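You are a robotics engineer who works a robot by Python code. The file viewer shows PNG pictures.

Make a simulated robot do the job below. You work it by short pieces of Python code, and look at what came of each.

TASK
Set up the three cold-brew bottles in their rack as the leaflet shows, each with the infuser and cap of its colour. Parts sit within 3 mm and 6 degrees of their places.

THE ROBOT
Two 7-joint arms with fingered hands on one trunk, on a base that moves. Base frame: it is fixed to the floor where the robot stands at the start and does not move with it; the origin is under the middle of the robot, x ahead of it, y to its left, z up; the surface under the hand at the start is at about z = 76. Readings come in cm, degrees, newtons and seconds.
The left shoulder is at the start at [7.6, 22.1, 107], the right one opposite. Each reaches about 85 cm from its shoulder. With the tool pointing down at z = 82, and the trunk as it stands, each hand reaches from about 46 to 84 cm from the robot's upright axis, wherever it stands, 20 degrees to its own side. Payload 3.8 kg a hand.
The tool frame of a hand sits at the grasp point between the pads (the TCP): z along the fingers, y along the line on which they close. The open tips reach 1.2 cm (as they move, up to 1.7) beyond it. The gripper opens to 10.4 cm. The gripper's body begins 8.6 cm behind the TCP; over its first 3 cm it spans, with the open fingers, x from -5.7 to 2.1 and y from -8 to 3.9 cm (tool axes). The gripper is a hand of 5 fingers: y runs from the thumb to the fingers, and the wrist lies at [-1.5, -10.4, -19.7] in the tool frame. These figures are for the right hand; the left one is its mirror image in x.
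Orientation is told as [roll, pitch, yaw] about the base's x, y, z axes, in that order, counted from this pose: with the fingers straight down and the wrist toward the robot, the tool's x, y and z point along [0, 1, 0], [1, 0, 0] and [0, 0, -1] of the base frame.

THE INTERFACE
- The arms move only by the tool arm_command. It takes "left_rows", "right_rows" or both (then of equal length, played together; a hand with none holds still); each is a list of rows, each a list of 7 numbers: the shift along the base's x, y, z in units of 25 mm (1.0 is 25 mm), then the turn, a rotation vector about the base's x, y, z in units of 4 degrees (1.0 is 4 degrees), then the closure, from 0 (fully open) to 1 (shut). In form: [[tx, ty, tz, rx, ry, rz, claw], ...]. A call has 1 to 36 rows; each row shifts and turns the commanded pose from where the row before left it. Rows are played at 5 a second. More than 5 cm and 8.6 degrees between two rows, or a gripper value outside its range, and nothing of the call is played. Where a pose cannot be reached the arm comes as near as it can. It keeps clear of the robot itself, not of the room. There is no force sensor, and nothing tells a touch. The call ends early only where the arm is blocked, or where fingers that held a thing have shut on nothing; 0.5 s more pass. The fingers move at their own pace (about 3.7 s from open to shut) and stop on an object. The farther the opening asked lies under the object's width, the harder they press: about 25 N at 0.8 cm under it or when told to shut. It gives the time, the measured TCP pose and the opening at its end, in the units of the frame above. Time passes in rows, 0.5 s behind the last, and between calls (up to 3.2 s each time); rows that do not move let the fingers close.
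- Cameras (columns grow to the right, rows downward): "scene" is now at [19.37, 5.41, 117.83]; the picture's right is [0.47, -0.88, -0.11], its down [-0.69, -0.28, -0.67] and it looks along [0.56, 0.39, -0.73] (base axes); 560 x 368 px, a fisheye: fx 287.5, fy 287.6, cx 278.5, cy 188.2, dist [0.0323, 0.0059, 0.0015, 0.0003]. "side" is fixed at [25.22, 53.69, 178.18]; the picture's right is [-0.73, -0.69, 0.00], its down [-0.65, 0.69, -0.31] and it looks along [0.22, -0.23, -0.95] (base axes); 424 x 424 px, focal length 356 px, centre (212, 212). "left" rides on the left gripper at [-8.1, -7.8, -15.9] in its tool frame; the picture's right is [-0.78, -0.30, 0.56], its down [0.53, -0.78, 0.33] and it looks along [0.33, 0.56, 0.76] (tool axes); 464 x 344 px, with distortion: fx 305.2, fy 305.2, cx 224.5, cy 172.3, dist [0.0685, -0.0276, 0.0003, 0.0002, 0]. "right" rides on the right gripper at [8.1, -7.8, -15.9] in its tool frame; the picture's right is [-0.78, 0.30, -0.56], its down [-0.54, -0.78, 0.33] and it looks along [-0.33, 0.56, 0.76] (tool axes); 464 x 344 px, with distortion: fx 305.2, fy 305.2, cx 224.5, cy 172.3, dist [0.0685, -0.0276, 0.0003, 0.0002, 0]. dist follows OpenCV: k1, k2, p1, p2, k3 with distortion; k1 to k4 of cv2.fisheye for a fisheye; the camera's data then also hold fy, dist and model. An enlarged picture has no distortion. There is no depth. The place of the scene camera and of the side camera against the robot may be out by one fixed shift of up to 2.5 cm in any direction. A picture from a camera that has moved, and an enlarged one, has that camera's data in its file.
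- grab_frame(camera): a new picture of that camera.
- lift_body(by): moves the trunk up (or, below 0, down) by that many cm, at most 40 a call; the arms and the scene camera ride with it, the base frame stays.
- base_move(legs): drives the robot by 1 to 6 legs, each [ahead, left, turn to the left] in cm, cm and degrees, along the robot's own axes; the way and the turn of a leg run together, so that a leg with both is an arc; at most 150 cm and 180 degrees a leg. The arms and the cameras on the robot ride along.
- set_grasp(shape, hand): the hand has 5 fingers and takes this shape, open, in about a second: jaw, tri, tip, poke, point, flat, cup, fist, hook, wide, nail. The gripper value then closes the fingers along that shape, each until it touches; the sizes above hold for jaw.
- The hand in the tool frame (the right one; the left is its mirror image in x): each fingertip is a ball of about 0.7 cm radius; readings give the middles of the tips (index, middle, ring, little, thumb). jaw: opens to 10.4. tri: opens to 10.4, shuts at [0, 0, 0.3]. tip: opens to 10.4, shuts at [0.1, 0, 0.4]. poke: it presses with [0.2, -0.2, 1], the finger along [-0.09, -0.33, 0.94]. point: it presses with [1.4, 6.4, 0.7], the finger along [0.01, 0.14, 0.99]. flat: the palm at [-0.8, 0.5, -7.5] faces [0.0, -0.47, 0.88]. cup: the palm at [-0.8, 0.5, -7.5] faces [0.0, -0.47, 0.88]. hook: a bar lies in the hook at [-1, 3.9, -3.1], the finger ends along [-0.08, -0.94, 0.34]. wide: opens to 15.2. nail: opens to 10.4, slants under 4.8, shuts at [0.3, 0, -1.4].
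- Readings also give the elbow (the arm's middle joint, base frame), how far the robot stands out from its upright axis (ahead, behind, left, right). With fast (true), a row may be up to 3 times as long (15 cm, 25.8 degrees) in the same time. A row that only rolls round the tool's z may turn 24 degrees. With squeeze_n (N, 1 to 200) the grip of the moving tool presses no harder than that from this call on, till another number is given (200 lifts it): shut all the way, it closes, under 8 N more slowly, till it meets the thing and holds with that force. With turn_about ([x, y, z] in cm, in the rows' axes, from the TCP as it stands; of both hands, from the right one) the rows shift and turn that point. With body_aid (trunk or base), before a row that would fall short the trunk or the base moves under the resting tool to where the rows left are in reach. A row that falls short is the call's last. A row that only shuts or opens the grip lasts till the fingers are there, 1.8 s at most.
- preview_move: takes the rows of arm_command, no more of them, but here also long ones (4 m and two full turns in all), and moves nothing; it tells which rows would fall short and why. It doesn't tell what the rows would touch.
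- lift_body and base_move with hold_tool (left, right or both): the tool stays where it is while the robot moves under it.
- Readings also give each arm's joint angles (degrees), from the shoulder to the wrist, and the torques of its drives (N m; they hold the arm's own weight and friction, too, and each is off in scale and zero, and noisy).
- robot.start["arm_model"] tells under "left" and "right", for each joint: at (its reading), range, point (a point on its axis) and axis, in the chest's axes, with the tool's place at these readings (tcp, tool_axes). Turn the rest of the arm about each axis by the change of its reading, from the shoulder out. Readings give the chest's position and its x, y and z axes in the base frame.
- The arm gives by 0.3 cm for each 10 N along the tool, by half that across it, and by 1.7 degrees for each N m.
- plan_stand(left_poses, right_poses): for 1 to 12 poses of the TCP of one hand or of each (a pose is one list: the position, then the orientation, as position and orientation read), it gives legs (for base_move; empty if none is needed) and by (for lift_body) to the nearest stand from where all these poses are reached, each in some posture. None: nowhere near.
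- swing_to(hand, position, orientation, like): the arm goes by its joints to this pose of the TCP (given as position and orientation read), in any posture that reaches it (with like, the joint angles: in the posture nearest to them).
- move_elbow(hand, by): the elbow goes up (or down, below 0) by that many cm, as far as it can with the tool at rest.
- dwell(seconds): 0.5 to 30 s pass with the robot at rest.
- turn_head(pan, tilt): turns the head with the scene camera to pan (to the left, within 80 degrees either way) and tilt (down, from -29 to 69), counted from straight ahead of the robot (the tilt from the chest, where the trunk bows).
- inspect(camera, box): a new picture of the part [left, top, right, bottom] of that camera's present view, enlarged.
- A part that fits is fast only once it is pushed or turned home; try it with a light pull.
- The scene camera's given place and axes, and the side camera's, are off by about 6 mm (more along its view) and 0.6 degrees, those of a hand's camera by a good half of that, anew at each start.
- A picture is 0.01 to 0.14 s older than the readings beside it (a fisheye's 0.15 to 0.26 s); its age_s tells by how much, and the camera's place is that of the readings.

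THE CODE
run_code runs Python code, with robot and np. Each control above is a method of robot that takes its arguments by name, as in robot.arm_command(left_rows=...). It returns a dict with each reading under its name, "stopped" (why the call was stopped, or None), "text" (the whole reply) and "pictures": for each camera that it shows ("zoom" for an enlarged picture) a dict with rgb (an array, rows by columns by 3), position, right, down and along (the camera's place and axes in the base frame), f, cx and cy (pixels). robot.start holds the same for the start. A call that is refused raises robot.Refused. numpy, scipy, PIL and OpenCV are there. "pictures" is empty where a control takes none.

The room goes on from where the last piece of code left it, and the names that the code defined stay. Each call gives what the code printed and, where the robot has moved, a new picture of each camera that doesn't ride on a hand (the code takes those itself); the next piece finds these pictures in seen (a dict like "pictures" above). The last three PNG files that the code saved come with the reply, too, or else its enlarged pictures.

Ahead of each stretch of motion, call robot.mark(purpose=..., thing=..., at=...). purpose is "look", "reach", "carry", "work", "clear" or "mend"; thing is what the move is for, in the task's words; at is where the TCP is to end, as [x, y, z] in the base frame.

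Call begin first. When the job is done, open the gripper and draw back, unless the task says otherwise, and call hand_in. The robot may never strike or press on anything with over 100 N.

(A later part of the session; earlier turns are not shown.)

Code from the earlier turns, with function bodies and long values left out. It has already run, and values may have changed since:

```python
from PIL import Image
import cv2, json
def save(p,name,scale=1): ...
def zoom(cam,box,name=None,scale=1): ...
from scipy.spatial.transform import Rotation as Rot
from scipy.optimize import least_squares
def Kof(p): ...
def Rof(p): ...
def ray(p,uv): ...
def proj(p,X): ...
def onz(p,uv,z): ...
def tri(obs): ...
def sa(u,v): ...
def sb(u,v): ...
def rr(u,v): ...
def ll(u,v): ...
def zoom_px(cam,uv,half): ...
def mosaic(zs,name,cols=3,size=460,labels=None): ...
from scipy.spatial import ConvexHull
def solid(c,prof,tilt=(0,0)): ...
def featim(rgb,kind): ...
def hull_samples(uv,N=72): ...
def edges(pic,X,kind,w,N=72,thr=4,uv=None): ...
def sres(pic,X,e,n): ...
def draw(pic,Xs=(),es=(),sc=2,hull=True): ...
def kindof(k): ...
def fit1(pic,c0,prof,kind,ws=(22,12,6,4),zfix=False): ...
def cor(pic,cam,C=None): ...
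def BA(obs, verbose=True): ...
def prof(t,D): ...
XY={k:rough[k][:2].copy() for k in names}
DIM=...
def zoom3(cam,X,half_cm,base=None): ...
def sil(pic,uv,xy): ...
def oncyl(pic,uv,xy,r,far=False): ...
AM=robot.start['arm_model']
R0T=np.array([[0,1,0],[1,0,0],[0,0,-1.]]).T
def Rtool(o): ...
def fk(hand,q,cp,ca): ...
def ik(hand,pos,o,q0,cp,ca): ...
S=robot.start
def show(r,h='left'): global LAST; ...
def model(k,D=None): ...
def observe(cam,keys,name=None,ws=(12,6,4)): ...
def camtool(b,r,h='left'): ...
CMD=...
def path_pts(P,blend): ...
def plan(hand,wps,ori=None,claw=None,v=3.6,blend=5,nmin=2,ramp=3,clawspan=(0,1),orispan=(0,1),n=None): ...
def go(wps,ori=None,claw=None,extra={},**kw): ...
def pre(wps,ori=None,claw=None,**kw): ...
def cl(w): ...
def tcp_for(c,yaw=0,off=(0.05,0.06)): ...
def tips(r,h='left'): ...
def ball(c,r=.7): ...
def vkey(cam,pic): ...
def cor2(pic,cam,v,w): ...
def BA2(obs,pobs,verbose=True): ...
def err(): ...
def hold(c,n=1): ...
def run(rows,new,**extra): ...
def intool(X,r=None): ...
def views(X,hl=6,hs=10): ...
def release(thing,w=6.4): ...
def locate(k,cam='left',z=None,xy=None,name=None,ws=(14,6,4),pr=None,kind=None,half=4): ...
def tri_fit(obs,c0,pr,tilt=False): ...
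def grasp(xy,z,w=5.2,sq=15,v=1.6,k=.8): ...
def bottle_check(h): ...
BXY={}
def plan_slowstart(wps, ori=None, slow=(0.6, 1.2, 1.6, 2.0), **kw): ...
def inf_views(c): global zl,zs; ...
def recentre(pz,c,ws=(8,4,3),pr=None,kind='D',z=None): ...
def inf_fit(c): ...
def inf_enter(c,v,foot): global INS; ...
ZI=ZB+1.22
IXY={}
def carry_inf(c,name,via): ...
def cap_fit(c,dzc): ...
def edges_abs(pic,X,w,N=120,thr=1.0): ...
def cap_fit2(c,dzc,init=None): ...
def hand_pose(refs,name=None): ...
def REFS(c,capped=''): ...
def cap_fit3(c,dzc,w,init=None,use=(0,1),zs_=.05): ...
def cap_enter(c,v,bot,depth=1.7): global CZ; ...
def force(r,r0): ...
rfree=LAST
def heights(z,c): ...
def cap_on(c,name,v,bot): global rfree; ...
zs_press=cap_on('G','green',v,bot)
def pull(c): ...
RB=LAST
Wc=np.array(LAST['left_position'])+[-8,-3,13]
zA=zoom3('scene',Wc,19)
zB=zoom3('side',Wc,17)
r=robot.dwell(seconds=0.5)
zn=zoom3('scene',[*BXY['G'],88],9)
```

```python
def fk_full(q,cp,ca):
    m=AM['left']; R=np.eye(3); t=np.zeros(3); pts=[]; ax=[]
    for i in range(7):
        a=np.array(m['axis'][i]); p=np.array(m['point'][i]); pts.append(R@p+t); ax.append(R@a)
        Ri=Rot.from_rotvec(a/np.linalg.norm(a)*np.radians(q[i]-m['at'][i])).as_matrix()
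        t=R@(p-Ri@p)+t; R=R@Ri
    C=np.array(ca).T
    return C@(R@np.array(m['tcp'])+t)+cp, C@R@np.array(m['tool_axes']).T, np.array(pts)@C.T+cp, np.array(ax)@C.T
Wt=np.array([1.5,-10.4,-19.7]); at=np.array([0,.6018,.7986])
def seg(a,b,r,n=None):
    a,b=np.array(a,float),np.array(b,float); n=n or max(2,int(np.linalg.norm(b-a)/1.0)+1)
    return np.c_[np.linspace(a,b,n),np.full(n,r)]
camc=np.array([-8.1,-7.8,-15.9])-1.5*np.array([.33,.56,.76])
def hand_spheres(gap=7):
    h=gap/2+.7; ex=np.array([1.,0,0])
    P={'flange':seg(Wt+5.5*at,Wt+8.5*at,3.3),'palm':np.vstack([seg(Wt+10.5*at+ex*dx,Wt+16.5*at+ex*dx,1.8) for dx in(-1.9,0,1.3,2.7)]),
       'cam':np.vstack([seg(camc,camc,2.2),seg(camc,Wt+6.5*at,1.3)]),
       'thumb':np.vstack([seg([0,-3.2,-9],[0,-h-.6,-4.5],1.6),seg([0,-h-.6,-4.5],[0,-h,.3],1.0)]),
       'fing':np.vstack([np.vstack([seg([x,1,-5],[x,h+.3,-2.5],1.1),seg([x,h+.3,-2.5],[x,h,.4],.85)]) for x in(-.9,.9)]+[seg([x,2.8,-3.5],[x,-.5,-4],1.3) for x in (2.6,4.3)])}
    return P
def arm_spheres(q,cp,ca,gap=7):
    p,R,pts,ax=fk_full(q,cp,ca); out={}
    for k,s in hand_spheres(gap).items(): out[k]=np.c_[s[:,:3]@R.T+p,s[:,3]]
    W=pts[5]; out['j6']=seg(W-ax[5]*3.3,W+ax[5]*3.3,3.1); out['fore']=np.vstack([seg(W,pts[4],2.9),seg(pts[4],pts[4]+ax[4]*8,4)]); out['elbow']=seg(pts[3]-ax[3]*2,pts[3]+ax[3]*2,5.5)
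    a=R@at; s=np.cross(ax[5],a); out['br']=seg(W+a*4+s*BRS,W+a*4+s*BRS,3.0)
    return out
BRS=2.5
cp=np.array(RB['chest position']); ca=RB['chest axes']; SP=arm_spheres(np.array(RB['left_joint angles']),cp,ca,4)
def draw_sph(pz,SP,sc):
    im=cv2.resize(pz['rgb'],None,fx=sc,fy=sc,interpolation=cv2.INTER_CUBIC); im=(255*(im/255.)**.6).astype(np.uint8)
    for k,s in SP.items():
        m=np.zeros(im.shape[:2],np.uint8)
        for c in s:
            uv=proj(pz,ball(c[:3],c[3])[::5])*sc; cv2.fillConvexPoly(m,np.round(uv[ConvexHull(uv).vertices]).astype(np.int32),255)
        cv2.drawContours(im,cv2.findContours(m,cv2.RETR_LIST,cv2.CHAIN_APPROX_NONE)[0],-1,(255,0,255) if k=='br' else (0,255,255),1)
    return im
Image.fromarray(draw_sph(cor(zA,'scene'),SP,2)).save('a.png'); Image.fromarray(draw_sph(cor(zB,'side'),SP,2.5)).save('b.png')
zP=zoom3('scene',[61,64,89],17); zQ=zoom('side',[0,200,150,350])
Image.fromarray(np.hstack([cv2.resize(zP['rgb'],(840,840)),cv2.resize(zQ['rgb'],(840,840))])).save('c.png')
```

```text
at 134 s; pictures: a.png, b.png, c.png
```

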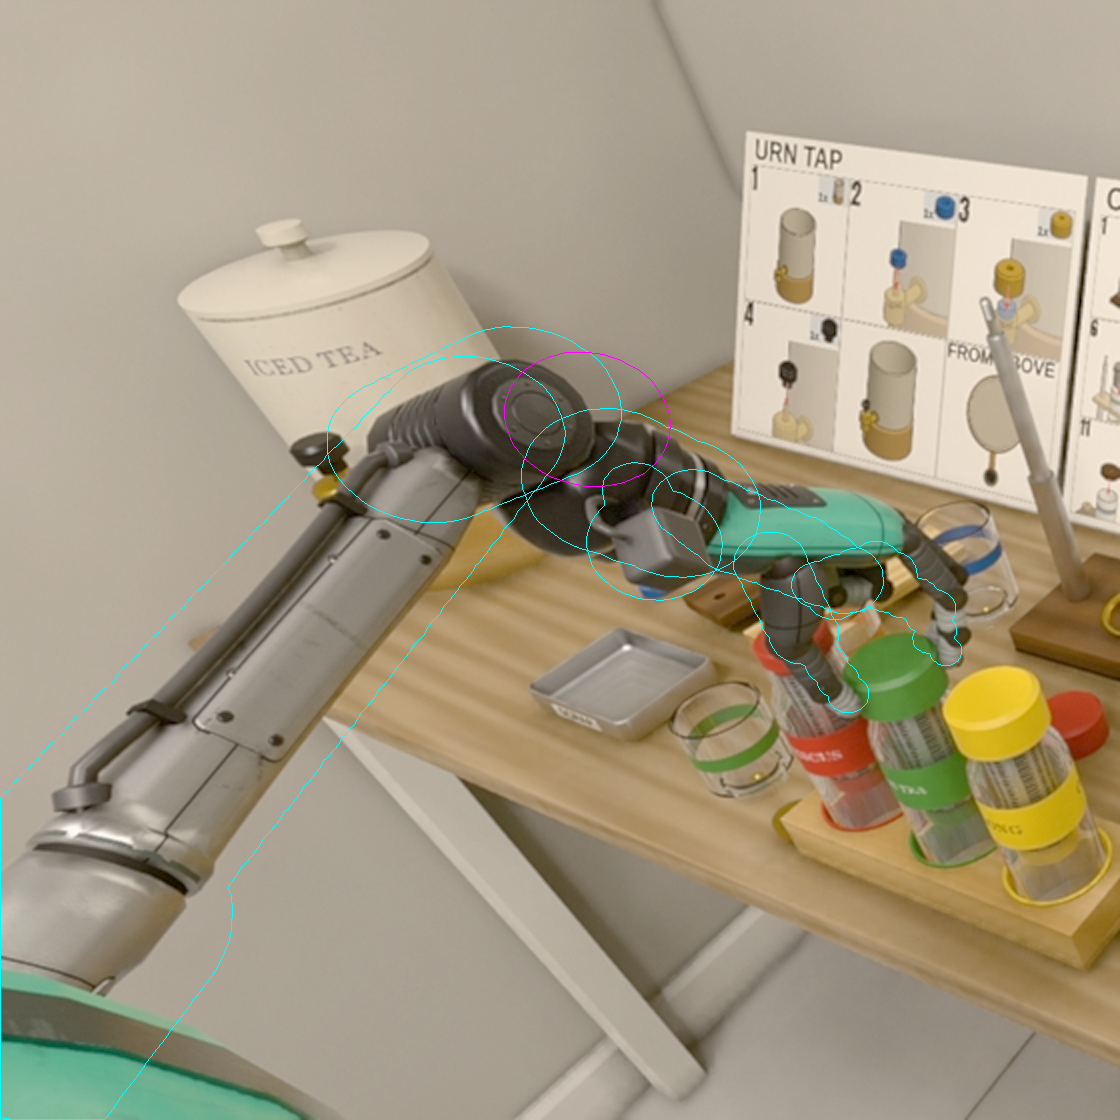

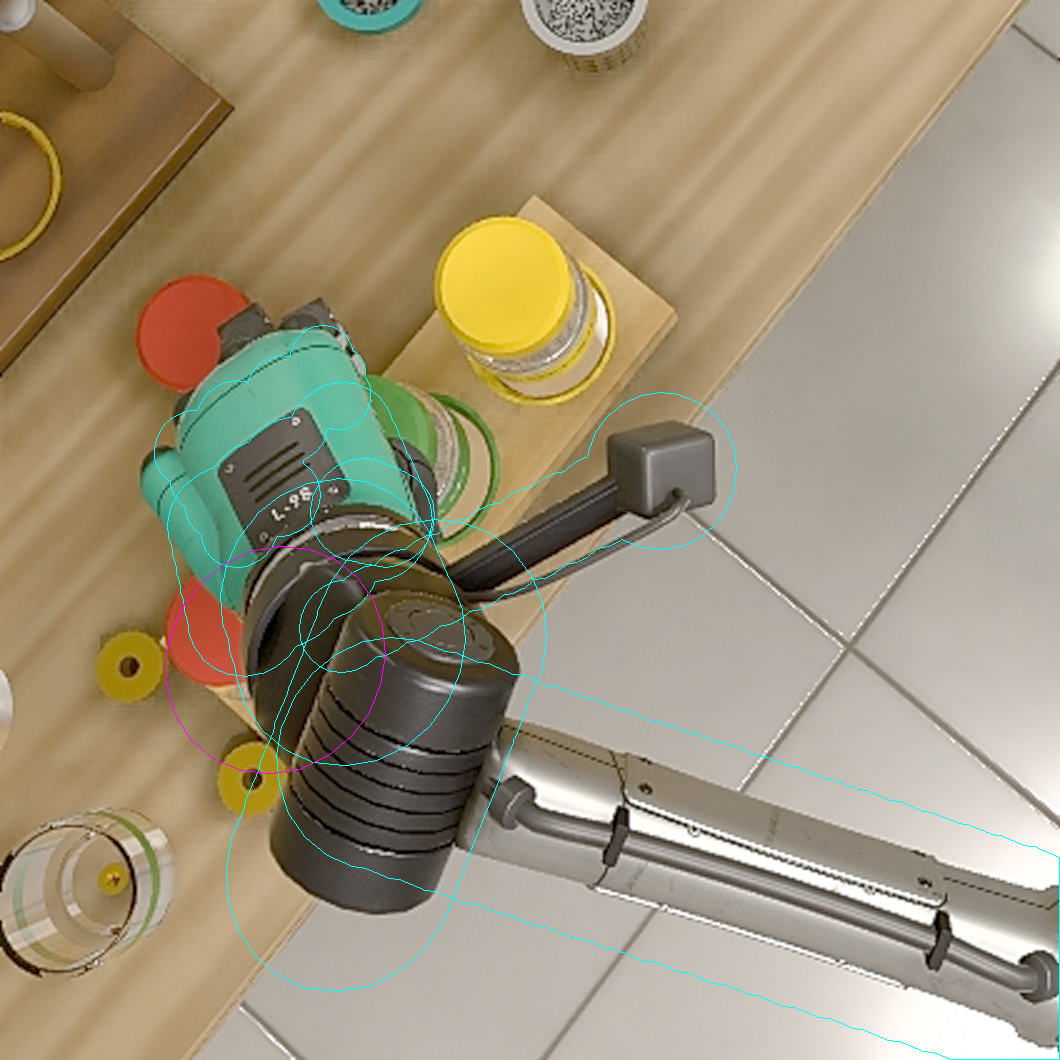

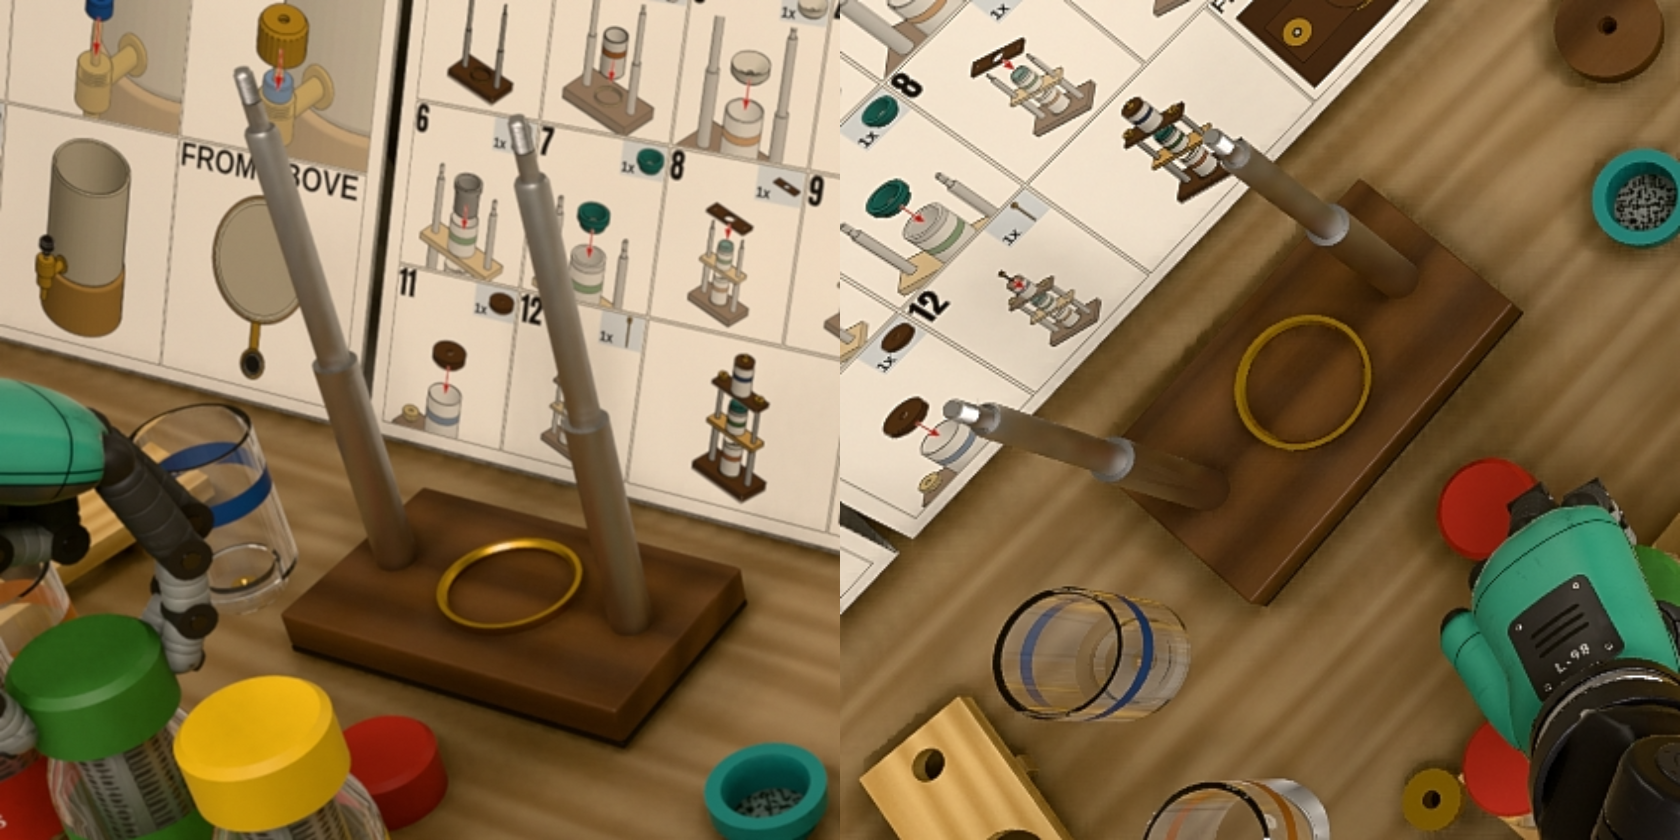

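```python
pP,pQ=cor(zP,'scene'),cor(zQ,'side')
f1=560/840; f2=424/840
pole1=tri([(pP,(516*f1,119*f1)),(pQ,((1212-840)*f2,137*f2))]); pole2=tri([(pP,(241*f1,71*f1)),(pQ,((953-840)*f2,409*f2))])
k1=tri([(pP,(615*f1,712*f1)),(pQ,((1515-840)*f2,308*f2))]); k2=tri([(pP,(284*f1,616*f1)),(pQ,((1252-840)*f2,603*f2))])
print(pole1,pole2,k1,k2,sep='\n')
def hand_spheres(gap=7):
    h=gap/2+.7; ex=np.array([1.,0,0])
    return {'flange':seg(Wt+5.5*at,Wt+8.3*at,2.9),'palm':np.vstack([seg(Wt+10.5*at+ex*dx,Wt+18*at+ex*dx+[0,.8,-.8],1.8) for dx in(-1.9,0,1.3,2.7)]),
       'cam':np.vstack([seg(camc,camc,2.0),seg(camc,Wt+6.5*at,1.1)]),
       'thumb':np.vstack([seg([0,-3.2,-9],[0,-h-.6,-4.5],1.5),seg([0,-h-.8,-2.5],[0,-h,.3],1.0)]),
       'fing':np.vstack([np.vstack([seg([x,2,-6],[x,h+.6,-2.5],1.1),seg([x,h+.6,-2.5],[x,h,.4],.85)]) for x in(-.9,.9)]+[seg([x,2.8,-3.5],[x,-.5,-4],1.3) for x in (2.6,4.3)])}
HS={}
def arm_spheres(q,cp,ca,gap=7):
    p,R,pts,ax=fk_full(q,cp,ca); out={}
    if gap not in HS: HS[gap]=hand_spheres(gap)
    for k,s in HS[gap].items(): out[k]=np.c_[s[:,:3]@R.T+p,s[:,3]]
    W=pts[5]; out['j6']=seg(W-ax[5]*2.6,W+ax[5]*2.6,2.8); out['fore']=np.vstack([seg(W,pts[4],2.4),seg(pts[4],pts[4]+ax[4]*8,3.5)]); out['elbow']=seg(pts[3]-ax[3]*2,pts[3]+ax[3]*2,5.5)
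    a=R@at; s=np.cross(ax[5],a); out['br']=seg(W+a*4.3-s*2.2,W+a*4.3-s*2.2,2.6)
    return out
SP=arm_spheres(np.array(RB['left_joint angles']),cp,ca,4)
Image.fromarray(draw_sph(cor(zA,'scene'),SP,2)[280:760,280:1000]).resize((1080,720)).save('a.png')
def cyl_d(P,xy,r,z1):
    dr=np.linalg.norm(P[:,:2]-xy,axis=1)-r; dz=P[:,2]-z1
    return np.where((dr>0)&(dz>0),np.hypot(dr,dz),np.maximum(dr,dz))-P[:,3]
OB={'Y':[(BXY['Y'],2.5,93.8),(BXY['Y'],2.8,89.5)],'G':[(BXY['G'],2.5,93.8),(BXY['G'],2.8,89.5)],'R':[(BXY['R'],2.05,93.45),(BXY['R'],2.8,89.5)],
 'p1':[(pole1[0][:2],.8,pole1[0][2]),(pole1[0][:2],1.05,90)],'p2':[(pole2[0][:2],.8,pole2[0][2]),(pole2[0][:2],1.05,90)],
 'base':[(k1[0][:2]+(k2[0][:2]-k1[0][:2])*t+[2,0],2.1,78.4) for t in np.linspace(0,1,14)],'gl':[(np.array([47.8,80.9]),3.5,86),(np.array([58.5,79.5]),3.5,86)]}
def clear(SP):
    res=sorted((float(min(cyl_d(s,*c).min() for c in cs)),k,o) for k,s in SP.items() for o,cs in OB.items())
    return [(round(a,1),b,c) for a,b,c in res[:4]]
def Rori(yaw,th,ph): return Rot.from_euler('z',yaw,degrees=True)*Rot.from_euler('xy',[ph,th],degrees=True)
def ikq(pos,R,q0,cp,ca): return ik('left',pos,R.as_euler('xyz',degrees=True),np.array(q0,float),cp,ca)
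gp=np.r_[XY['cR'],77.7]
cp0=np.array(S['chest position']); ca0=S['chest axes']
for yaw in (20,35,50,65,80):
  for th,ph in ((0,0),(0,15),(8,0),(8,12),(8,25)):
    R=Rori(yaw,th,ph); q,e=ikq(gp,R,[20,40,10,50,10,-70,60],cp,ca)
    print(yaw,th,ph,np.round(q).astype(int),round(e,1),clear(arm_spheres(q,cp,ca)))
```

```text
(array([ 63.36,  58.35, 103.87]), [0.01, 0.01])
(array([ 62.03,  71.86, 103.84]), [0.01, 0.01])
(array([58.2 , 55.21, 78.31]), [0.09, 0.09])
(array([56.55, 73.92, 78.12]), [0.04, 0.04])
20 0 0 [ 32  41   7  40  43 -45 -21] 0.0 [(-2.6, 'br', 'G'), (-0.5, 'flange', 'G'), (0.3, 'j6', 'G'), (0.4, 'fing', 'base')]
20 0 15 [ 27  44  -8  50  28 -43   1] 0.0 [(-0.9, 'br', 'G'), (0.0, 'j6', 'Y'), (0.3, 'fing', 'base'), (0.7, 'flange', 'G')]
20 8 0 [ 49  39  10  19  31 -49 -27] 0.0 [(-0.3, 'br', 'G'), (0.2, 'fing', 'base'), (1.6, 'flange', 'G'), (1.8, 'j6', 'G')]
20 8 12 [ 39  40  -4  36  28 -49 -11] 0.0 [(-0.1, 'fing', 'base'), (0.5, 'br', 'G'), (2.2, 'flange', 'G'), (2.5, 'j6', 'G')]
20 8 25 [ 36  40 -13  43  16 -50   0] 0.0 [(-0.3, 'fing', 'base'), (1.4, 'br', 'Y'), (1.9, 'fore', 'Y'), (2.2, 'j6', 'Y')]
35 0 0 [ 28  42   0  47  31 -44  10] 0.0 [(-2.3, 'br', 'G'), (-0.4, 'flange', 'G'), (0.7, 'fing', 'base'), (0.9, 'j6', 'G')]
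35 0 15 [ 31  41  -9  48  13 -49  22] 0.0 [(0.5, 'fing', 'base'), (0.6, 'br', 'Y'), (0.7, 'j6', 'Y'), (1.0, 'br', 'G')]
35 8 0 [ 42  39   3  31  28 -50   1] 0.0 [(-0.4, 'br', 'G'), (0.4, 'fing', 'base'), (1.5, 'flange', 'G'), (2.2, 'j6', 'G')]
35 8 12 [ 42  38  -6  34  17 -52   9] 0.0 [(0.1, 'fing', 'base'), (1.6, 'br', 'G'), (2.7, 'br', 'Y'), (3.2, 'fore', 'Y')]
35 8 25 [ 45  35 -12  32   3 -54  15] 0.0 [(-0.3, 'fing', 'base'), (2.8, 'fore', 'Y'), (2.8, 'br', 'Y'), (3.4, 'palm', 'base')]
50 0 0 [ 29  40  -2  49  17 -49  34] 0.0 [(-0.8, 'br', 'G'), (0.5, 'j6', 'Y'), (0.7, 'flange', 'G'), (0.9, 'br', 'Y')]
50 0 15 [ 38  37  -9  41   1 -56  37] 0.0 [(1.0, 'fing', 'base'), (1.5, 'br', 'Y'), (1.8, 'fore', 'Y'), (2.8, 'j6', 'Y')]
50 8 0 [ 41  38   0  34  19 -53  23] 0.0 [(0.1, 'br', 'G'), (0.8, 'fing', 'base'), (1.9, 'flange', 'G'), (2.9, 'br', 'Y')]
50 8 12 [ 49  35  -6  25   5 -54  26] 0.0 [(0.5, 'fing', 'base'), (3.0, 'br', 'G'), (3.2, 'br', 'Y'), (3.7, 'fore', 'Y')]
50 8 25 [ 59  30 -14  11  -8 -53  30] 0.8 [(0.6, 'fing', 'base'), (3.8, 'palm', 'base'), (3.9, 'br', 'Y'), (4.5, 'thumb', 'G')]
65 0 0 [ 33  37  -2  46   4 -56  52] 0.0 [(0.7, 'br', 'Y'), (1.1, 'br', 'G'), (1.5, 'j6', 'Y'), (1.6, 'palm', 'G')]
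65 0 15 [ 51  32 -10  23 -10 -58  51] 0.0 [(1.5, 'fing', 'base'), (3.2, 'br', 'Y'), (3.5, 'fore', 'Y'), (4.3, 'palm', 'G')]
65 8 0 [ 44  37  -1  32   9 -57  42] 0.0 [(1.2, 'br', 'G'), (1.7, 'fing', 'base'), (2.6, 'palm', 'G'), (2.7, 'br', 'Y')]
65 8 12 [ 59  33 -12  11   0 -54  43] 0.7 [(1.7, 'fing', 'base'), (3.6, 'br', 'Y'), (4.0, 'palm', 'G'), (4.1, 'br', 'G')]
65 8 25 [ 60  30 -17  11  -7 -61  43] 2.7 [(2.8, 'fing', 'base'), (3.9, 'br', 'Y'), (4.2, 'fing', 'G'), (4.2, 'thumb', 'G')]
80 0 0 [ 41  33  -1  37  -7 -61  66] 0.0 [(1.6, 'br', 'Y'), (2.2, 'palm', 'G'), (2.2, 'fore', 'Y'), (3.0, 'fing', 'base')]
80 0 15 [ 59  30 -18  11  -9 -61  65] 1.7 [(3.5, 'fing', 'G'), (3.6, 'br', 'Y'), (3.7, 'palm', 'G'), (3.7, 'fing', 'base')]
80 8 0 [ 51  34  -2  22  -1 -59  58] 0.0 [(2.5, 'cam', 'p1'), (2.6, 'palm', 'G'), (2.6, 'br', 'G'), (2.7, 'fing', 'base')]
80 8 12 [ 60  32 -17  11   1 -61  58] 2.1 [(3.2, 'palm', 'G'), (3.2, 'cam', 'p1'), (3.3, 'fing', 'G'), (3.6, 'br', 'Y')]
80 8 25 [ 61  30 -17  11  -7 -68  55] 4.7 [(2.2, 'fing', 'G'), (3.1, 'palm', 'G'), (3.7, 'fing', 'R'), (4.0, 'br', 'Y')]
at 134 s; pictures: a.png
```

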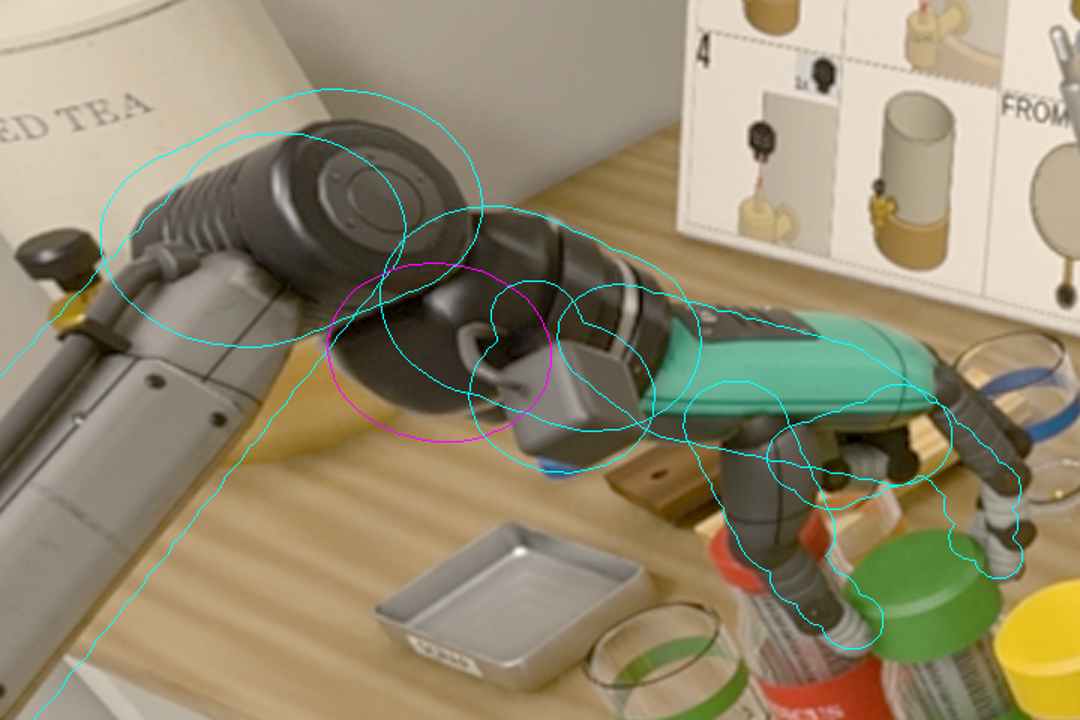

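```python
_as=arm_spheres
def arm_spheres2(q,cp,ca,gap=7):
    out=_as(q,cp,ca,gap); p,R,pts,ax=fk_full(q,cp,ca); W=pts[5]; a=R@at
    out['br2']=seg(W+a*4.3-ax[5]*2.0,W+a*4.3+ax[5]*2.0,2.6); return out
def ik3(pos,R,q0,j3):
    rg=np.array(AM['left']['range']); Rt=R.as_matrix()@R0T
    def f(q):
        p,Rr,_=fk('left',q,cp,ca); return np.r_[p-pos,30*Rot.from_matrix(Rr@Rt.T).as_rotvec(),.05*(q[2]-j3)]
    s=least_squares(f,np.array(q0,float),bounds=(rg[:,0],rg[:,1])); return s.x,np.linalg.norm(s.fun[:6])
for yaw,th,ph in ((60,4,14),(65,0,15),(65,3,12),(70,0,12),(70,3,10),(75,0,10),(75,4,6)):
    R=Rori(yaw,th,ph)
    for j3 in (-20,10,40):
        q,e=ik3(gp,R,[45,33,j3,28,-10,-58,50],j3)
        print(yaw,th,ph,np.round(q).astype(int),round(e,1),np.round(fk_full(q,cp,ca)[2][3]),clear(arm_spheres2(q,cp,ca,6.6)))
```

```text
60 4 14 [ 52  35 -20  22   6 -56  44] 0.0 [ 23.  38. 109.] [(1.1, 'fing', 'base'), (3.2, 'br', 'Y'), (3.7, 'fore', 'Y'), (4.3, 'br', 'G')]
60 4 14 [ 51  29  10  22 -20 -55  37] 0.0 [ 24.  37. 109.] [(1.1, 'fing', 'base'), (3.2, 'br', 'Y'), (3.6, 'fore', 'Y'), (4.3, 'palm', 'base')]
60 4 14 [ 55  23  40  22 -48 -52  31] 0.0 [ 25.  35. 109.] [(1.1, 'fing', 'base'), (3.3, 'br', 'Y'), (3.8, 'fore', 'Y'), (4.3, 'palm', 'base')]
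65 0 15 [ 52  34 -20  23  -2 -58  53] 0.0 [ 23.  37. 109.] [(1.6, 'fing', 'base'), (3.2, 'br', 'Y'), (3.5, 'fore', 'Y'), (4.3, 'palm', 'G')]
65 0 15 [ 51  27  10  23 -28 -56  46] 0.0 [ 24.  36. 108.] [(1.6, 'fing', 'base'), (3.2, 'br', 'Y'), (3.5, 'fore', 'Y'), (4.3, 'palm', 'G')]
65 0 15 [ 54  21  40  23 -56 -52  41] 0.0 [ 25.  35. 108.] [(1.6, 'fing', 'base'), (3.2, 'br', 'Y'), (3.9, 'fore', 'Y'), (4.3, 'palm', 'G')]
65 3 12 [ 52  35 -20  22   5 -57  50] 0.0 [ 23.  38. 109.] [(1.5, 'fing', 'base'), (3.2, 'br', 'Y'), (3.7, 'fore', 'Y'), (4.0, 'palm', 'G')]
65 3 12 [ 52  29  10  22 -22 -56  43] 0.0 [ 24.  37. 109.] [(1.5, 'fing', 'base'), (3.2, 'br', 'Y'), (3.6, 'fore', 'Y'), (4.0, 'palm', 'G')]
65 3 12 [ 55  23  40  22 -50 -53  38] 0.0 [ 25.  35. 109.] [(1.5, 'fing', 'base'), (3.2, 'br', 'Y'), (3.9, 'fore', 'Y'), (4.0, 'palm', 'G')]
70 0 12 [ 53  33 -20  21  -1 -58  58] 0.0 [ 24.  37. 109.] [(2.0, 'fing', 'base'), (3.2, 'br', 'Y'), (3.6, 'fore', 'Y'), (4.0, 'palm', 'G')]
70 0 12 [ 52  28  10  21 -28 -57  52] 0.0 [ 24.  36. 109.] [(2.0, 'fing', 'base'), (3.2, 'br', 'Y'), (3.6, 'fore', 'Y'), (4.0, 'palm', 'G')]
70 0 12 [ 55  22  40  21 -56 -53  47] 0.0 [ 25.  35. 109.] [(2.0, 'fing', 'base'), (3.2, 'br', 'Y'), (4.0, 'fore', 'Y'), (4.0, 'palm', 'G')]
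70 3 10 [ 55  34 -20  18   3 -56  54] 0.0 [ 24.  38. 110.] [(1.9, 'fing', 'base'), (3.3, 'br', 'Y'), (3.8, 'palm', 'G'), (4.0, 'fore', 'Y')]
70 3 10 [ 54  29  10  18 -23 -56  49] 0.0 [ 24.  37. 110.] [(1.9, 'fing', 'base'), (3.3, 'br', 'Y'), (3.8, 'palm', 'G'), (3.9, 'fore', 'Y')]
70 3 10 [ 57  24  40  18 -52 -53  45] 0.0 [ 25.  36. 110.] [(1.9, 'fing', 'base'), (3.3, 'br', 'Y'), (3.8, 'palm', 'G'), (4.1, 'fore', 'Y')]
75 0 10 [ 58  32 -20  13  -3 -56  62] 0.0 [ 25.  37. 111.] [(2.4, 'fing', 'base'), (3.4, 'br', 'Y'), (3.9, 'palm', 'G'), (4.2, 'fore', 'Y')]
75 0 10 [ 57  28  10  13 -31 -55  59] 0.0 [ 25.  36. 111.] [(2.4, 'fing', 'base'), (3.4, 'br', 'Y'), (3.9, 'palm', 'G'), (4.2, 'fore', 'Y')]
75 0 10 [ 59  25  40  13 -60 -53  56] 0.0 [ 25.  36. 111.] [(2.4, 'fing', 'base'), (3.4, 'br', 'Y'), (3.9, 'palm', 'G'), (4.4, 'fore', 'Y')]
75 4 6 [ 53  35 -20  20   7 -58  59] 0.0 [ 23.  38. 110.] [(2.3, 'fing', 'base'), (3.1, 'br', 'Y'), (3.3, 'palm', 'G'), (3.7, 'cam', 'p1')]
75 4 6 [ 53  30  10  20 -20 -57  53] 0.0 [ 24.  37. 109.] [(2.3, 'fing', 'base'), (3.1, 'br', 'Y'), (3.3, 'palm', 'G'), (3.7, 'cam', 'p1')]
75 4 6 [ 56  24  40  20 -48 -54  48] 0.0 [ 25.  36. 109.] [(2.3, 'fing', 'base'), (3.1, 'br', 'Y'), (3.3, 'palm', 'G'), (3.7, 'cam', 'p1')]
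at 134 s; pictures: none, as the robot has not moved
```

```python
ORI=[13,0,66]
def sim(rows,start,q,gap=7,off=np.zeros(3)):
    p=start[0].copy()+off; R=start[1]
    for r_ in rows:
        p=p+np.array(r_[:3])*2.5; R=Rot.from_rotvec(np.array(r_[3:6])*4,degrees=True)*R
        q,e=ikq(p,R,q,cp,ca); print(p.round(1),R.as_euler('xyz',degrees=True).round(),np.round(q).astype(int),round(e,1),clear(arm_spheres2(q,cp,ca,gap))[:3])
    return q
p=CMD['left'][0]; hov=np.r_[XY['cR']+[.2,-.1],86.0]
WR=[[p[0],p[1],99],[hov[0],hov[1],98.5],hov]; KW=dict(blend=[3.5,4.5],v=3.0,orispan=(.1,.85))
rows,new=plan('left',WR,ORI,**KW)
q=sim(rows,CMD['left'],np.array(LAST['left_joint angles']),off=np.array([-.2,.1,0]))
print(robot.preview_move(left_rows=rows+[[0,0,-8.5/2.5/5,0,0,0,1]]*5)['text'])
q=sim([[0,0,-8.3/2.5/4,0,0,0,1]]*4,new,q,off=np.array([-.2,.1,0]))
```

```text
[40.  60.2 93.7] [  0.   0. -10.] [-12  58  35  83  78 -70 -36] 0.0 [(0.7, 'thumb', 'G'), (1.0, 'fing', 'G'), (3.2, 'fing', 'R')]
[40.  60.2 94.6] [  0.   0. -10.] [-13  59  36  84  79 -70 -35] 0.0 [(0.7, 'thumb', 'G'), (1.0, 'fing', 'G'), (3.7, 'fing', 'Y')]
[40.  60.2 96. ] [  0.   0. -10.] [-14  60  37  84  79 -71 -34] 0.0 [(1.5, 'thumb', 'G'), (1.7, 'fing', 'G'), (4.1, 'fing', 'Y')]
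[40.6 60.3 97.7] [ 1.  1. -3.] [-14  61  38  88  74 -71 -24] 0.0 [(2.8, 'thumb', 'G'), (3.3, 'fing', 'G'), (5.6, 'fing', 'Y')]
[42.  60.6 98.7] [2. 1. 3.] [-12  63  35  89  69 -70 -14] 0.0 [(3.7, 'thumb', 'G'), (4.9, 'fing', 'G'), (6.3, 'thumb', 'R')]
[43.7 61.1 98.8] [ 3.  2. 10.] [-10  67  28  88  66 -67  -4] 0.0 [(3.9, 'thumb', 'G'), (6.3, 'fing', 'G'), (6.4, 'thumb', 'Y')]
[45.5 61.5 98.8] [ 4.  2. 17.] [ -6  74  19  86  64 -63   8] 0.0 [(3.8, 'thumb', 'G'), (6.3, 'thumb', 'Y'), (6.6, 'thumb', 'R')]
[47.2 61.9 98.7] [ 6.  2. 24.] [ 10  81  -4  83  64 -59  20] 0.0 [(3.8, 'thumb', 'G'), (6.5, 'thumb', 'Y'), (7.2, 'thumb', 'R')]
[48.9 62.3 98.4] [ 7.  2. 31.] [ 31  77 -23  79  57 -64  27] 0.0 [(4.3, 'thumb', 'G'), (7.0, 'thumb', 'Y'), (7.9, 'thumb', 'R')]
[50.4 62.7 97.5] [ 8.  2. 37.] [ 46  74 -39  74  52 -66  35] 0.0 [(4.8, 'thumb', 'G'), (7.4, 'thumb', 'Y'), (8.0, 'fing', 'p2')]
[51.3 62.9 95.9] [ 9.  2. 44.] [ 55  71 -51  70  48 -67  43] 0.0 [(5.1, 'thumb', 'G'), (7.2, 'fing', 'p2'), (7.6, 'thumb', 'Y')]
[51.6 63.  94.1] [11.  1. 51.] [ 60  68 -59  67  45 -69  51] 0.0 [(5.4, 'thumb', 'G'), (6.8, 'fing', 'p2'), (7.4, 'thumb', 'Y')]
[51.6 63.  92.3] [12.  1. 58.] [ 63  65 -64  63  43 -71  58] 0.0 [(5.8, 'thumb', 'G'), (6.5, 'fing', 'G'), (6.8, 'fing', 'p2')]
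[51.6 63.  90.5] [13.  0. 64.] [ 64  61 -67  57  41 -73  64] 0.0 [(5.7, 'fing', 'G'), (6.0, 'thumb', 'G'), (6.8, 'fing', 'R')]
[51.6 63.  88.7] [13.  0. 66.] [ 63  59 -67  54  40 -72  66] 0.0 [(5.5, 'fing', 'G'), (6.1, 'thumb', 'G'), (6.4, 'palm', 'G')]
[51.6 63.  87.4] [13.  0. 66.] [ 62  57 -66  52  39 -71  66] 0.0 [(5.5, 'fing', 'G'), (5.8, 'palm', 'G'), (6.1, 'thumb', 'G')]
[51.6 63.  86.5] [13.  0. 66.] [ 60  56 -65  51  38 -70  66] 0.0 [(5.4, 'palm', 'G'), (5.4, 'fing', 'G'), (6.1, 'fing', 'R')]
[51.6 63.  86. ] [13.  0. 66.] [ 60  56 -64  50  37 -69  66] 0.0 [(5.2, 'palm', 'G'), (5.3, 'fing', 'G'), (6.0, 'fing', 'R')]
every row is in reach
left fingertips at the last pose, as now bent (base frame): [[53.4, 65.0, 76.9], [51.8, 65.8, 77.3], [50.4, 62.8, 84.4], [49.5, 63.2, 85.2], [50.2, 60.2, 77.2]]
[51.6 63.  83.9] [13.  0. 66.] [ 58  53 -62  46  36 -67  66] 0.0 [(4.6, 'palm', 'G'), (5.0, 'fing', 'base'), (5.2, 'fing', 'G')]
[51.6 63.  81.8] [13.  0. 66.] [ 56  50 -60  42  33 -65  65] 0.0 [(3.4, 'fing', 'base'), (4.2, 'palm', 'G'), (4.4, 'br', 'Y')]
[51.6 63.  79.8] [13.  0. 66.] [ 55  46 -56  36  30 -61  64] 0.0 [(2.4, 'fing', 'base'), (3.4, 'br', 'Y'), (4.2, 'palm', 'G')]
[51.6 63.  77.7] [13.  0. 66.] [ 55  41 -53  27  27 -57  62] 0.0 [(1.6, 'fing', 'base'), (3.0, 'br', 'Y'), (3.6, 'fore', 'Y')]
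at 134 s; pictures: scene, side
```

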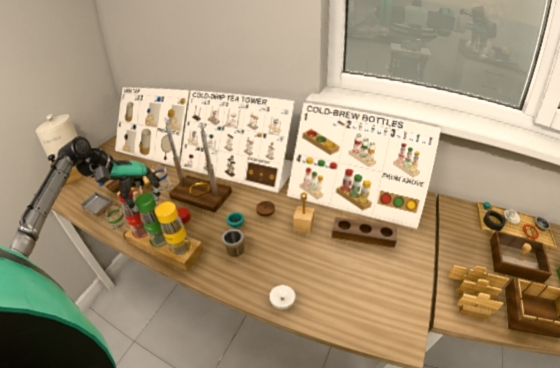

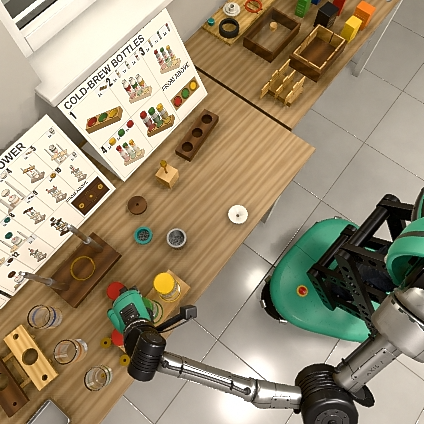

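```python
p=CMD['left'][0]
r=go([[p[0]-.07,p[1]+.04,CZ-2.25]],v=.35,ramp=0); print('force',force(r,rfree))
release('green cap',7.0)
robot.mark(purpose='reach',thing='red cap',at=[51.6,63.0,77.7])
p=CMD['left'][0]; hov=np.r_[XY['cR']+[.2,-.1],83.5]
rows,new=plan('left',[[p[0],p[1],99],[hov[0],hov[1],98.5],hov],ORI,blend=[3.5,4.5],v=3.0,orispan=(.11,.8))
r=run(rows+hold(rows[-1][6],2),new)
xy,oi=locate('cR',name='a.png')
cp=np.array(r['chest position']); ca=r['chest axes']; SP=arm_spheres2(np.array(r['left_joint angles']),cp,ca,7); print(clear(SP))
zA2=zoom3('scene',[48,56,93],17); zB2=zoom3('side',[50,57,93],17)
Image.fromarray(draw_sph(cor(zA2,'scene'),SP,2)).save('b.png'); Image.fromarray(draw_sph(cor(zB2,'side'),SP,2.5)).save('c.png')
```

```text
rows 2 cmd [40.15 60.09 92.74] [  0.   0. -10.]
t 135.3 stopped None pos [39.91, 60.17, 93.01] [0.1, -0.1, -9.9] gap 3.85
 tips [[-0.92, 2.79, 0.41], [0.85, 2.84, 0.43], [2.48, -0.47, -6.53], [3.68, -0.47, -7.01], [0.04, -3.04, 0.31]] 
 q [-9.1, 55.1, 34.5, 82.5, 74.9, -71.3, -37.4] tau [5.9, 14.26, 5.79, 3.07, 0.25, 0.4, 0.08] elbow [1.7, 47.07, 107.99] chest [-1.29, 0.1, 123.58]
force [ 0.51 -0.43 -2.  ]
rows 1 cmd [40.15 60.09 92.74] [  0.   0. -10.]
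t 137.0 stopped None pos [40.02, 60.03, 92.92] [0.1, 0.0, -9.9] gap 7.07
 tips [[-0.87, 4.19, 0.41], [0.9, 4.1, 0.39], [2.55, -0.72, -5.6], [3.61, -0.89, -6.18], [0.01, -4.39, 0.29]] 
 q [-9.2, 55.1, 34.4, 82.5, 74.9, -71.3, -37.4] tau [6.03, 14.54, 6.7, 3.64, 0.39, 0.54, 0.05] elbow [1.7, 47.07, 107.99] chest [-1.26, 0.12, 123.58]
rows 21 cmd [51.76 62.86 83.5 ] [13.  0. 66.]
t 141.3 stopped None pos [51.47, 62.85, 83.66] [13.2, 0.1, 65.9] gap 7.07
 tips [[-0.87, 4.19, 0.41], [0.9, 4.1, 0.39], [2.47, -0.74, -5.54], [3.61, -0.89, -6.18], [0.01, -4.39, 0.29]] 
 q [44.9, 43.0, -23.7, 45.3, 10.0, -71.1, 53.9] tau [12.85, 9.37, 3.65, 4.28, -0.8, 0.08, 0.1] elbow [19.53, 41.06, 108.33] chest [-1.19, -0.08, 123.55]
cR left xy [51.62 62.98] bias 1.2 n 71 d [0.06 0.02]
[(4.6, 'palm', 'G'), (4.7, 'fing', 'base'), (5.1, 'fing', 'G'), (5.3, 'br', 'Y')]
at 141 s; pictures: scene, side, a.png, b.png, c.png
```

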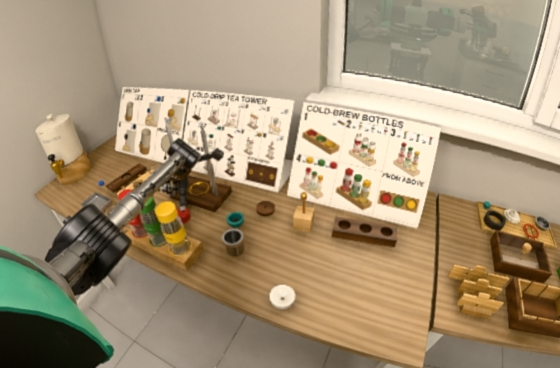

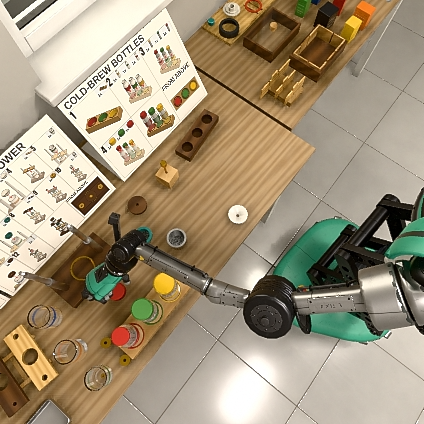

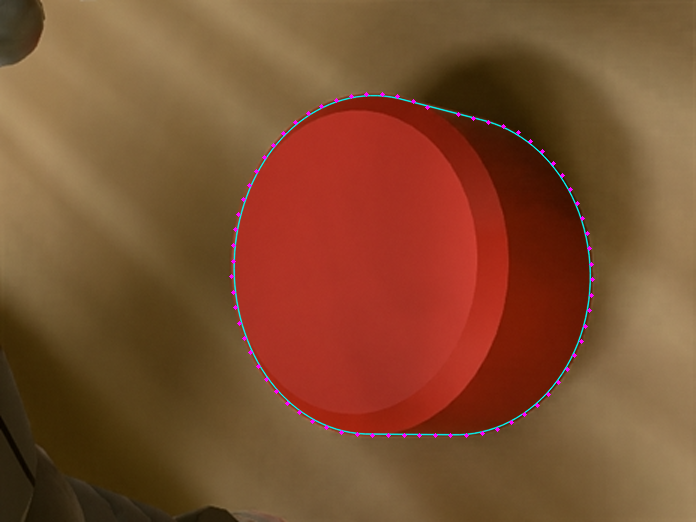

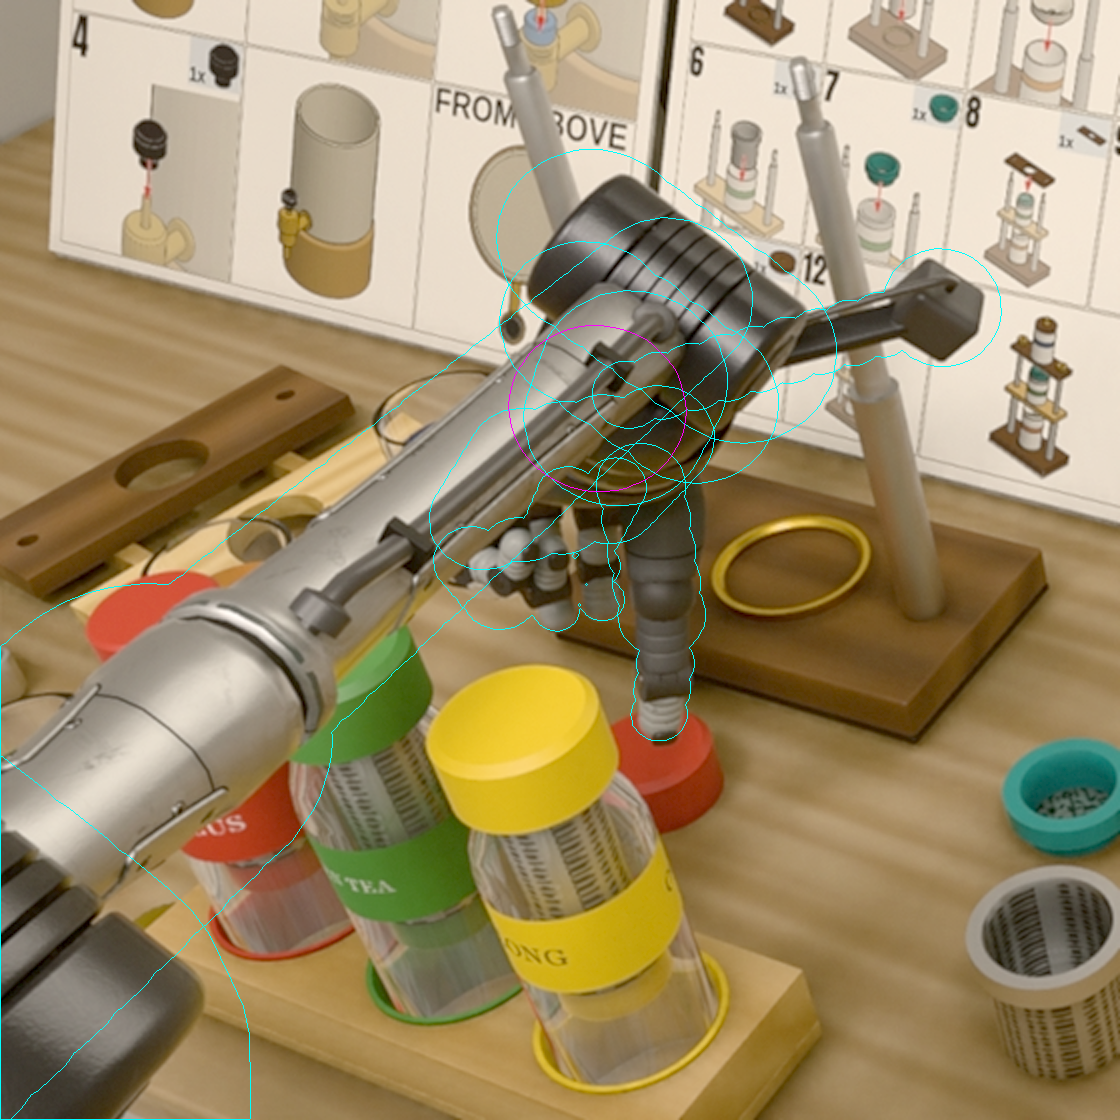

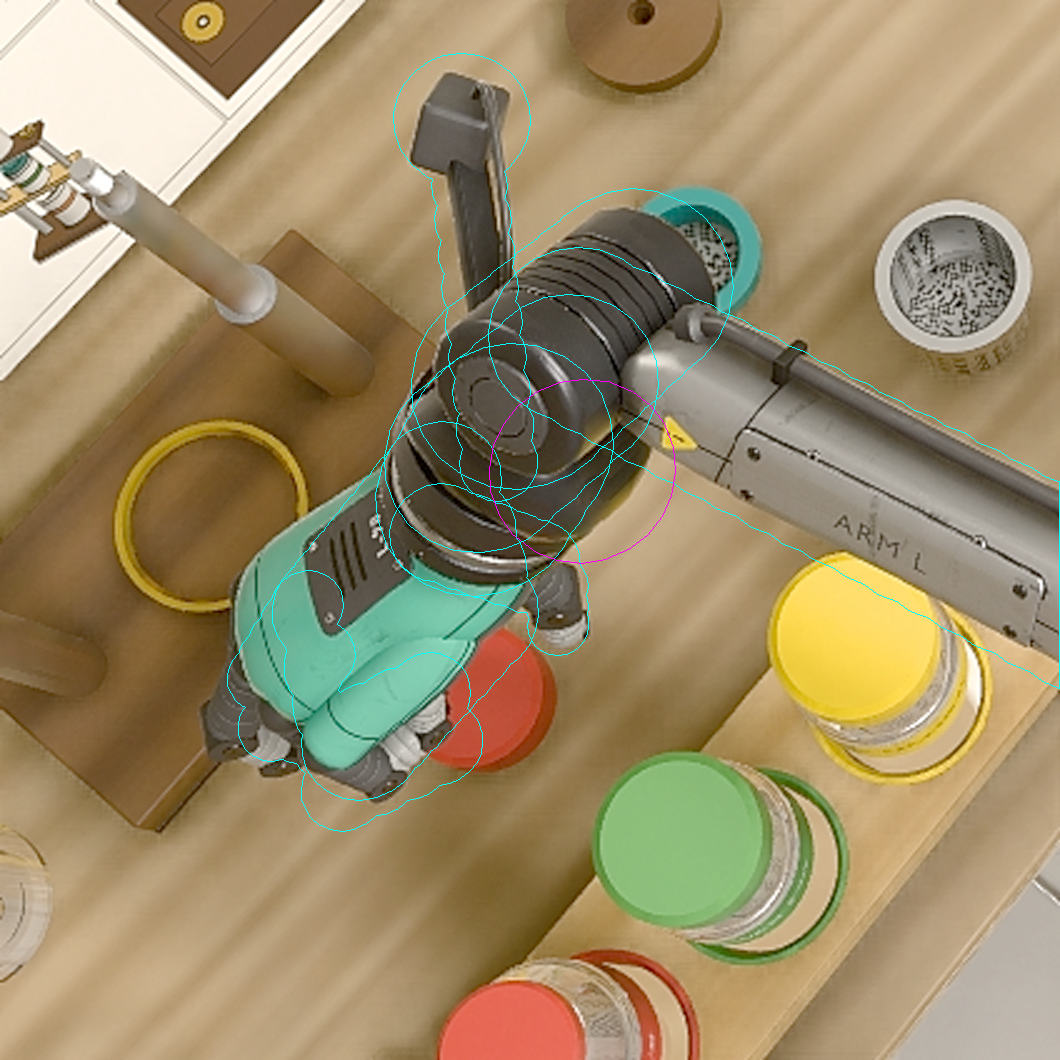

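```python
tgp=np.r_[(xy+XY['cR'])/2,77.33]-Rtool(ORI)@np.array([0,-.02,.38]); print(tgp)
r=grasp(tgp[:2],tgp[2],w=6.1,sq=20,k=1,v=1.3)
dzc=DIM['zc']-r['left_position'][2]; print('cap top above TCP',dzc)
OFFR=XY['cR']-np.array(r['left_position'][:2]); print(OFFR)
xy2,_=locate('cR',name='a.png'); save(zoom3('side',[48,58,88],17),'b.png',2)
p=CMD['left'][0]; tg=np.r_[(IXY['R']+BXY['R'])/2-OFFR-err()[:2],ZI+1.0+2.5-dzc-.1]
rows,new=plan('left',[[p[0],p[1],100],[tg[0],tg[1],99.5],tg],blend=[5,2.5],v=3.0)
q=sim(rows,CMD['left'],np.array(LAST['left_joint angles']),gap=4,off=err()); print(robot.preview_move(left_rows=rows+[[0,0,-.8,0,0,0,1]]*2)['text'])
```

```text
[51.67 62.95 77.7 ]
rows 7 cmd [51.96 62.96 77.54] [13.  0. 66.]
t 145.2 stopped None pos [51.69, 63.0, 77.64] [13.2, 0.1, 65.9] gap 3.9
 tips [[-0.93, 2.74, 0.43], [0.98, 2.84, 0.31], [2.55, -0.57, -6.49], [3.66, -0.61, -7.0], [-0.1, -2.99, 0.37]] 
 q [53.6, 34.5, -26.8, 20.4, 5.0, -55.9, 54.9] tau [13.26, 6.34, 1.04, 2.96, -0.61, 0.08, 0.03] elbow [23.39, 37.49, 109.04] chest [-1.21, -0.11, 123.56]
cap top above TCP 0.7999650015079851
[-0.13 -0.04]
cR left xy [51.41 63.05] bias 1.7 n 47 d [-0.15  0.09]
[51.7 63.  78.3] [13.  0. 66.] [ 51  37 -27  27   7 -59  55] 0.0 [(2.5, 'fing', 'base'), (3.1, 'br', 'Y'), (3.8, 'fore', 'Y')]
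[51.7 63.  79.7] [13.  0. 66.] [ 49  39 -28  33  10 -63  56] 0.0 [(2.9, 'fing', 'base'), (3.4, 'br', 'Y'), (4.4, 'palm', 'G')]
[51.7 63.  81.8] [13.  0. 66.] [ 48  43 -33  40  15 -67  57] 0.0 [(3.8, 'fing', 'base'), (4.3, 'br', 'Y'), (4.4, 'palm', 'G')]
[51.7 63.  84.6] [13.  0. 66.] [ 51  49 -42  46  24 -70  60] 0.0 [(4.9, 'palm', 'G'), (5.3, 'fing', 'G'), (5.9, 'fing', 'base')]
[51.7 63.  87.4] [13.  0. 66.] [ 56  55 -54  51  32 -72  62] 0.0 [(5.6, 'fing', 'G'), (5.9, 'palm', 'G'), (6.3, 'cam', 'p1')]
[51.7 63.  90.2] [13.  0. 66.] [ 62  59 -63  55  38 -74  64] 0.0 [(5.7, 'fing', 'G'), (6.4, 'cam', 'p1'), (6.8, 'thumb', 'G')]
[51.7 63.  93. ] [13.  0. 66.] [ 68  61 -68  57  41 -76  64] 0.0 [(6.7, 'fing', 'G'), (7.1, 'thumb', 'G'), (7.2, 'cam', 'p1')]
[51.7 63.  95.8] [13.  0. 66.] [ 73  63 -72  60  43 -79  63] 0.0 [(7.3, 'thumb', 'G'), (7.8, 'palm', 'p1'), (8.1, 'fing', 'p2')]
[50.8 63.3 98.4] [13.  0. 66.] [ 77  66 -74  63  45 -81  62] 0.0 [(7.5, 'thumb', 'G'), (8.6, 'fing', 'p2'), (9.0, 'palm', 'p1')]
[48.6 64.1 99.8] [13.  0. 66.] [ 77  71 -75  69  47 -82  62] 0.0 [(6.7, 'thumb', 'G'), (9.0, 'fing', 'R'), (9.1, 'thumb', 'R')]
[46.  65.1 99.9] [13.  0. 66.] [ 74  77 -73  75  48 -82  63] 0.0 [(5.6, 'thumb', 'G'), (7.2, 'fing', 'R'), (7.2, 'thumb', 'R')]
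[43.4 66.1 99.8] [13.  0. 66.] [ 69  82 -69  80  49 -81  63] 0.0 [(5.0, 'thumb', 'G'), (5.7, 'thumb', 'R'), (5.8, 'fing', 'R')]
[40.8 67.  99.6] [13.  0. 66.] [ 61  87 -62  84  50 -79  64] 0.0 [(4.9, 'thumb', 'G'), (4.9, 'thumb', 'R'), (5.0, 'fing', 'R')]
[39.4 67.5 98.2] [13.  0. 66.] [ 51  90 -57  85  51 -76  65] 0.0 [(3.4, 'fing', 'R'), (3.5, 'thumb', 'R'), (4.0, 'thumb', 'G')]
[39.2 67.6 96.8] [13.  0. 66.] [ 46  89 -53  85  51 -74  66] 0.0 [(2.1, 'fing', 'R'), (2.1, 'thumb', 'R'), (3.1, 'thumb', 'G')]
[39.2 67.6 96.1] [13.  0. 66.] [ 42  89 -51  85  51 -73  67] 0.0 [(1.4, 'fing', 'R'), (1.4, 'thumb', 'R'), (2.6, 'thumb', 'G')]
every row is in reach
left fingertips at the last pose, as now bent (base frame): [[41.1, 69.7, 91.5], [39.5, 70.5, 91.9], [38.1, 67.4, 99.0], [37.2, 67.9, 99.7], [38.1, 64.8, 91.8]]
at 145 s; pictures: scene, side, a.png, b.png
```

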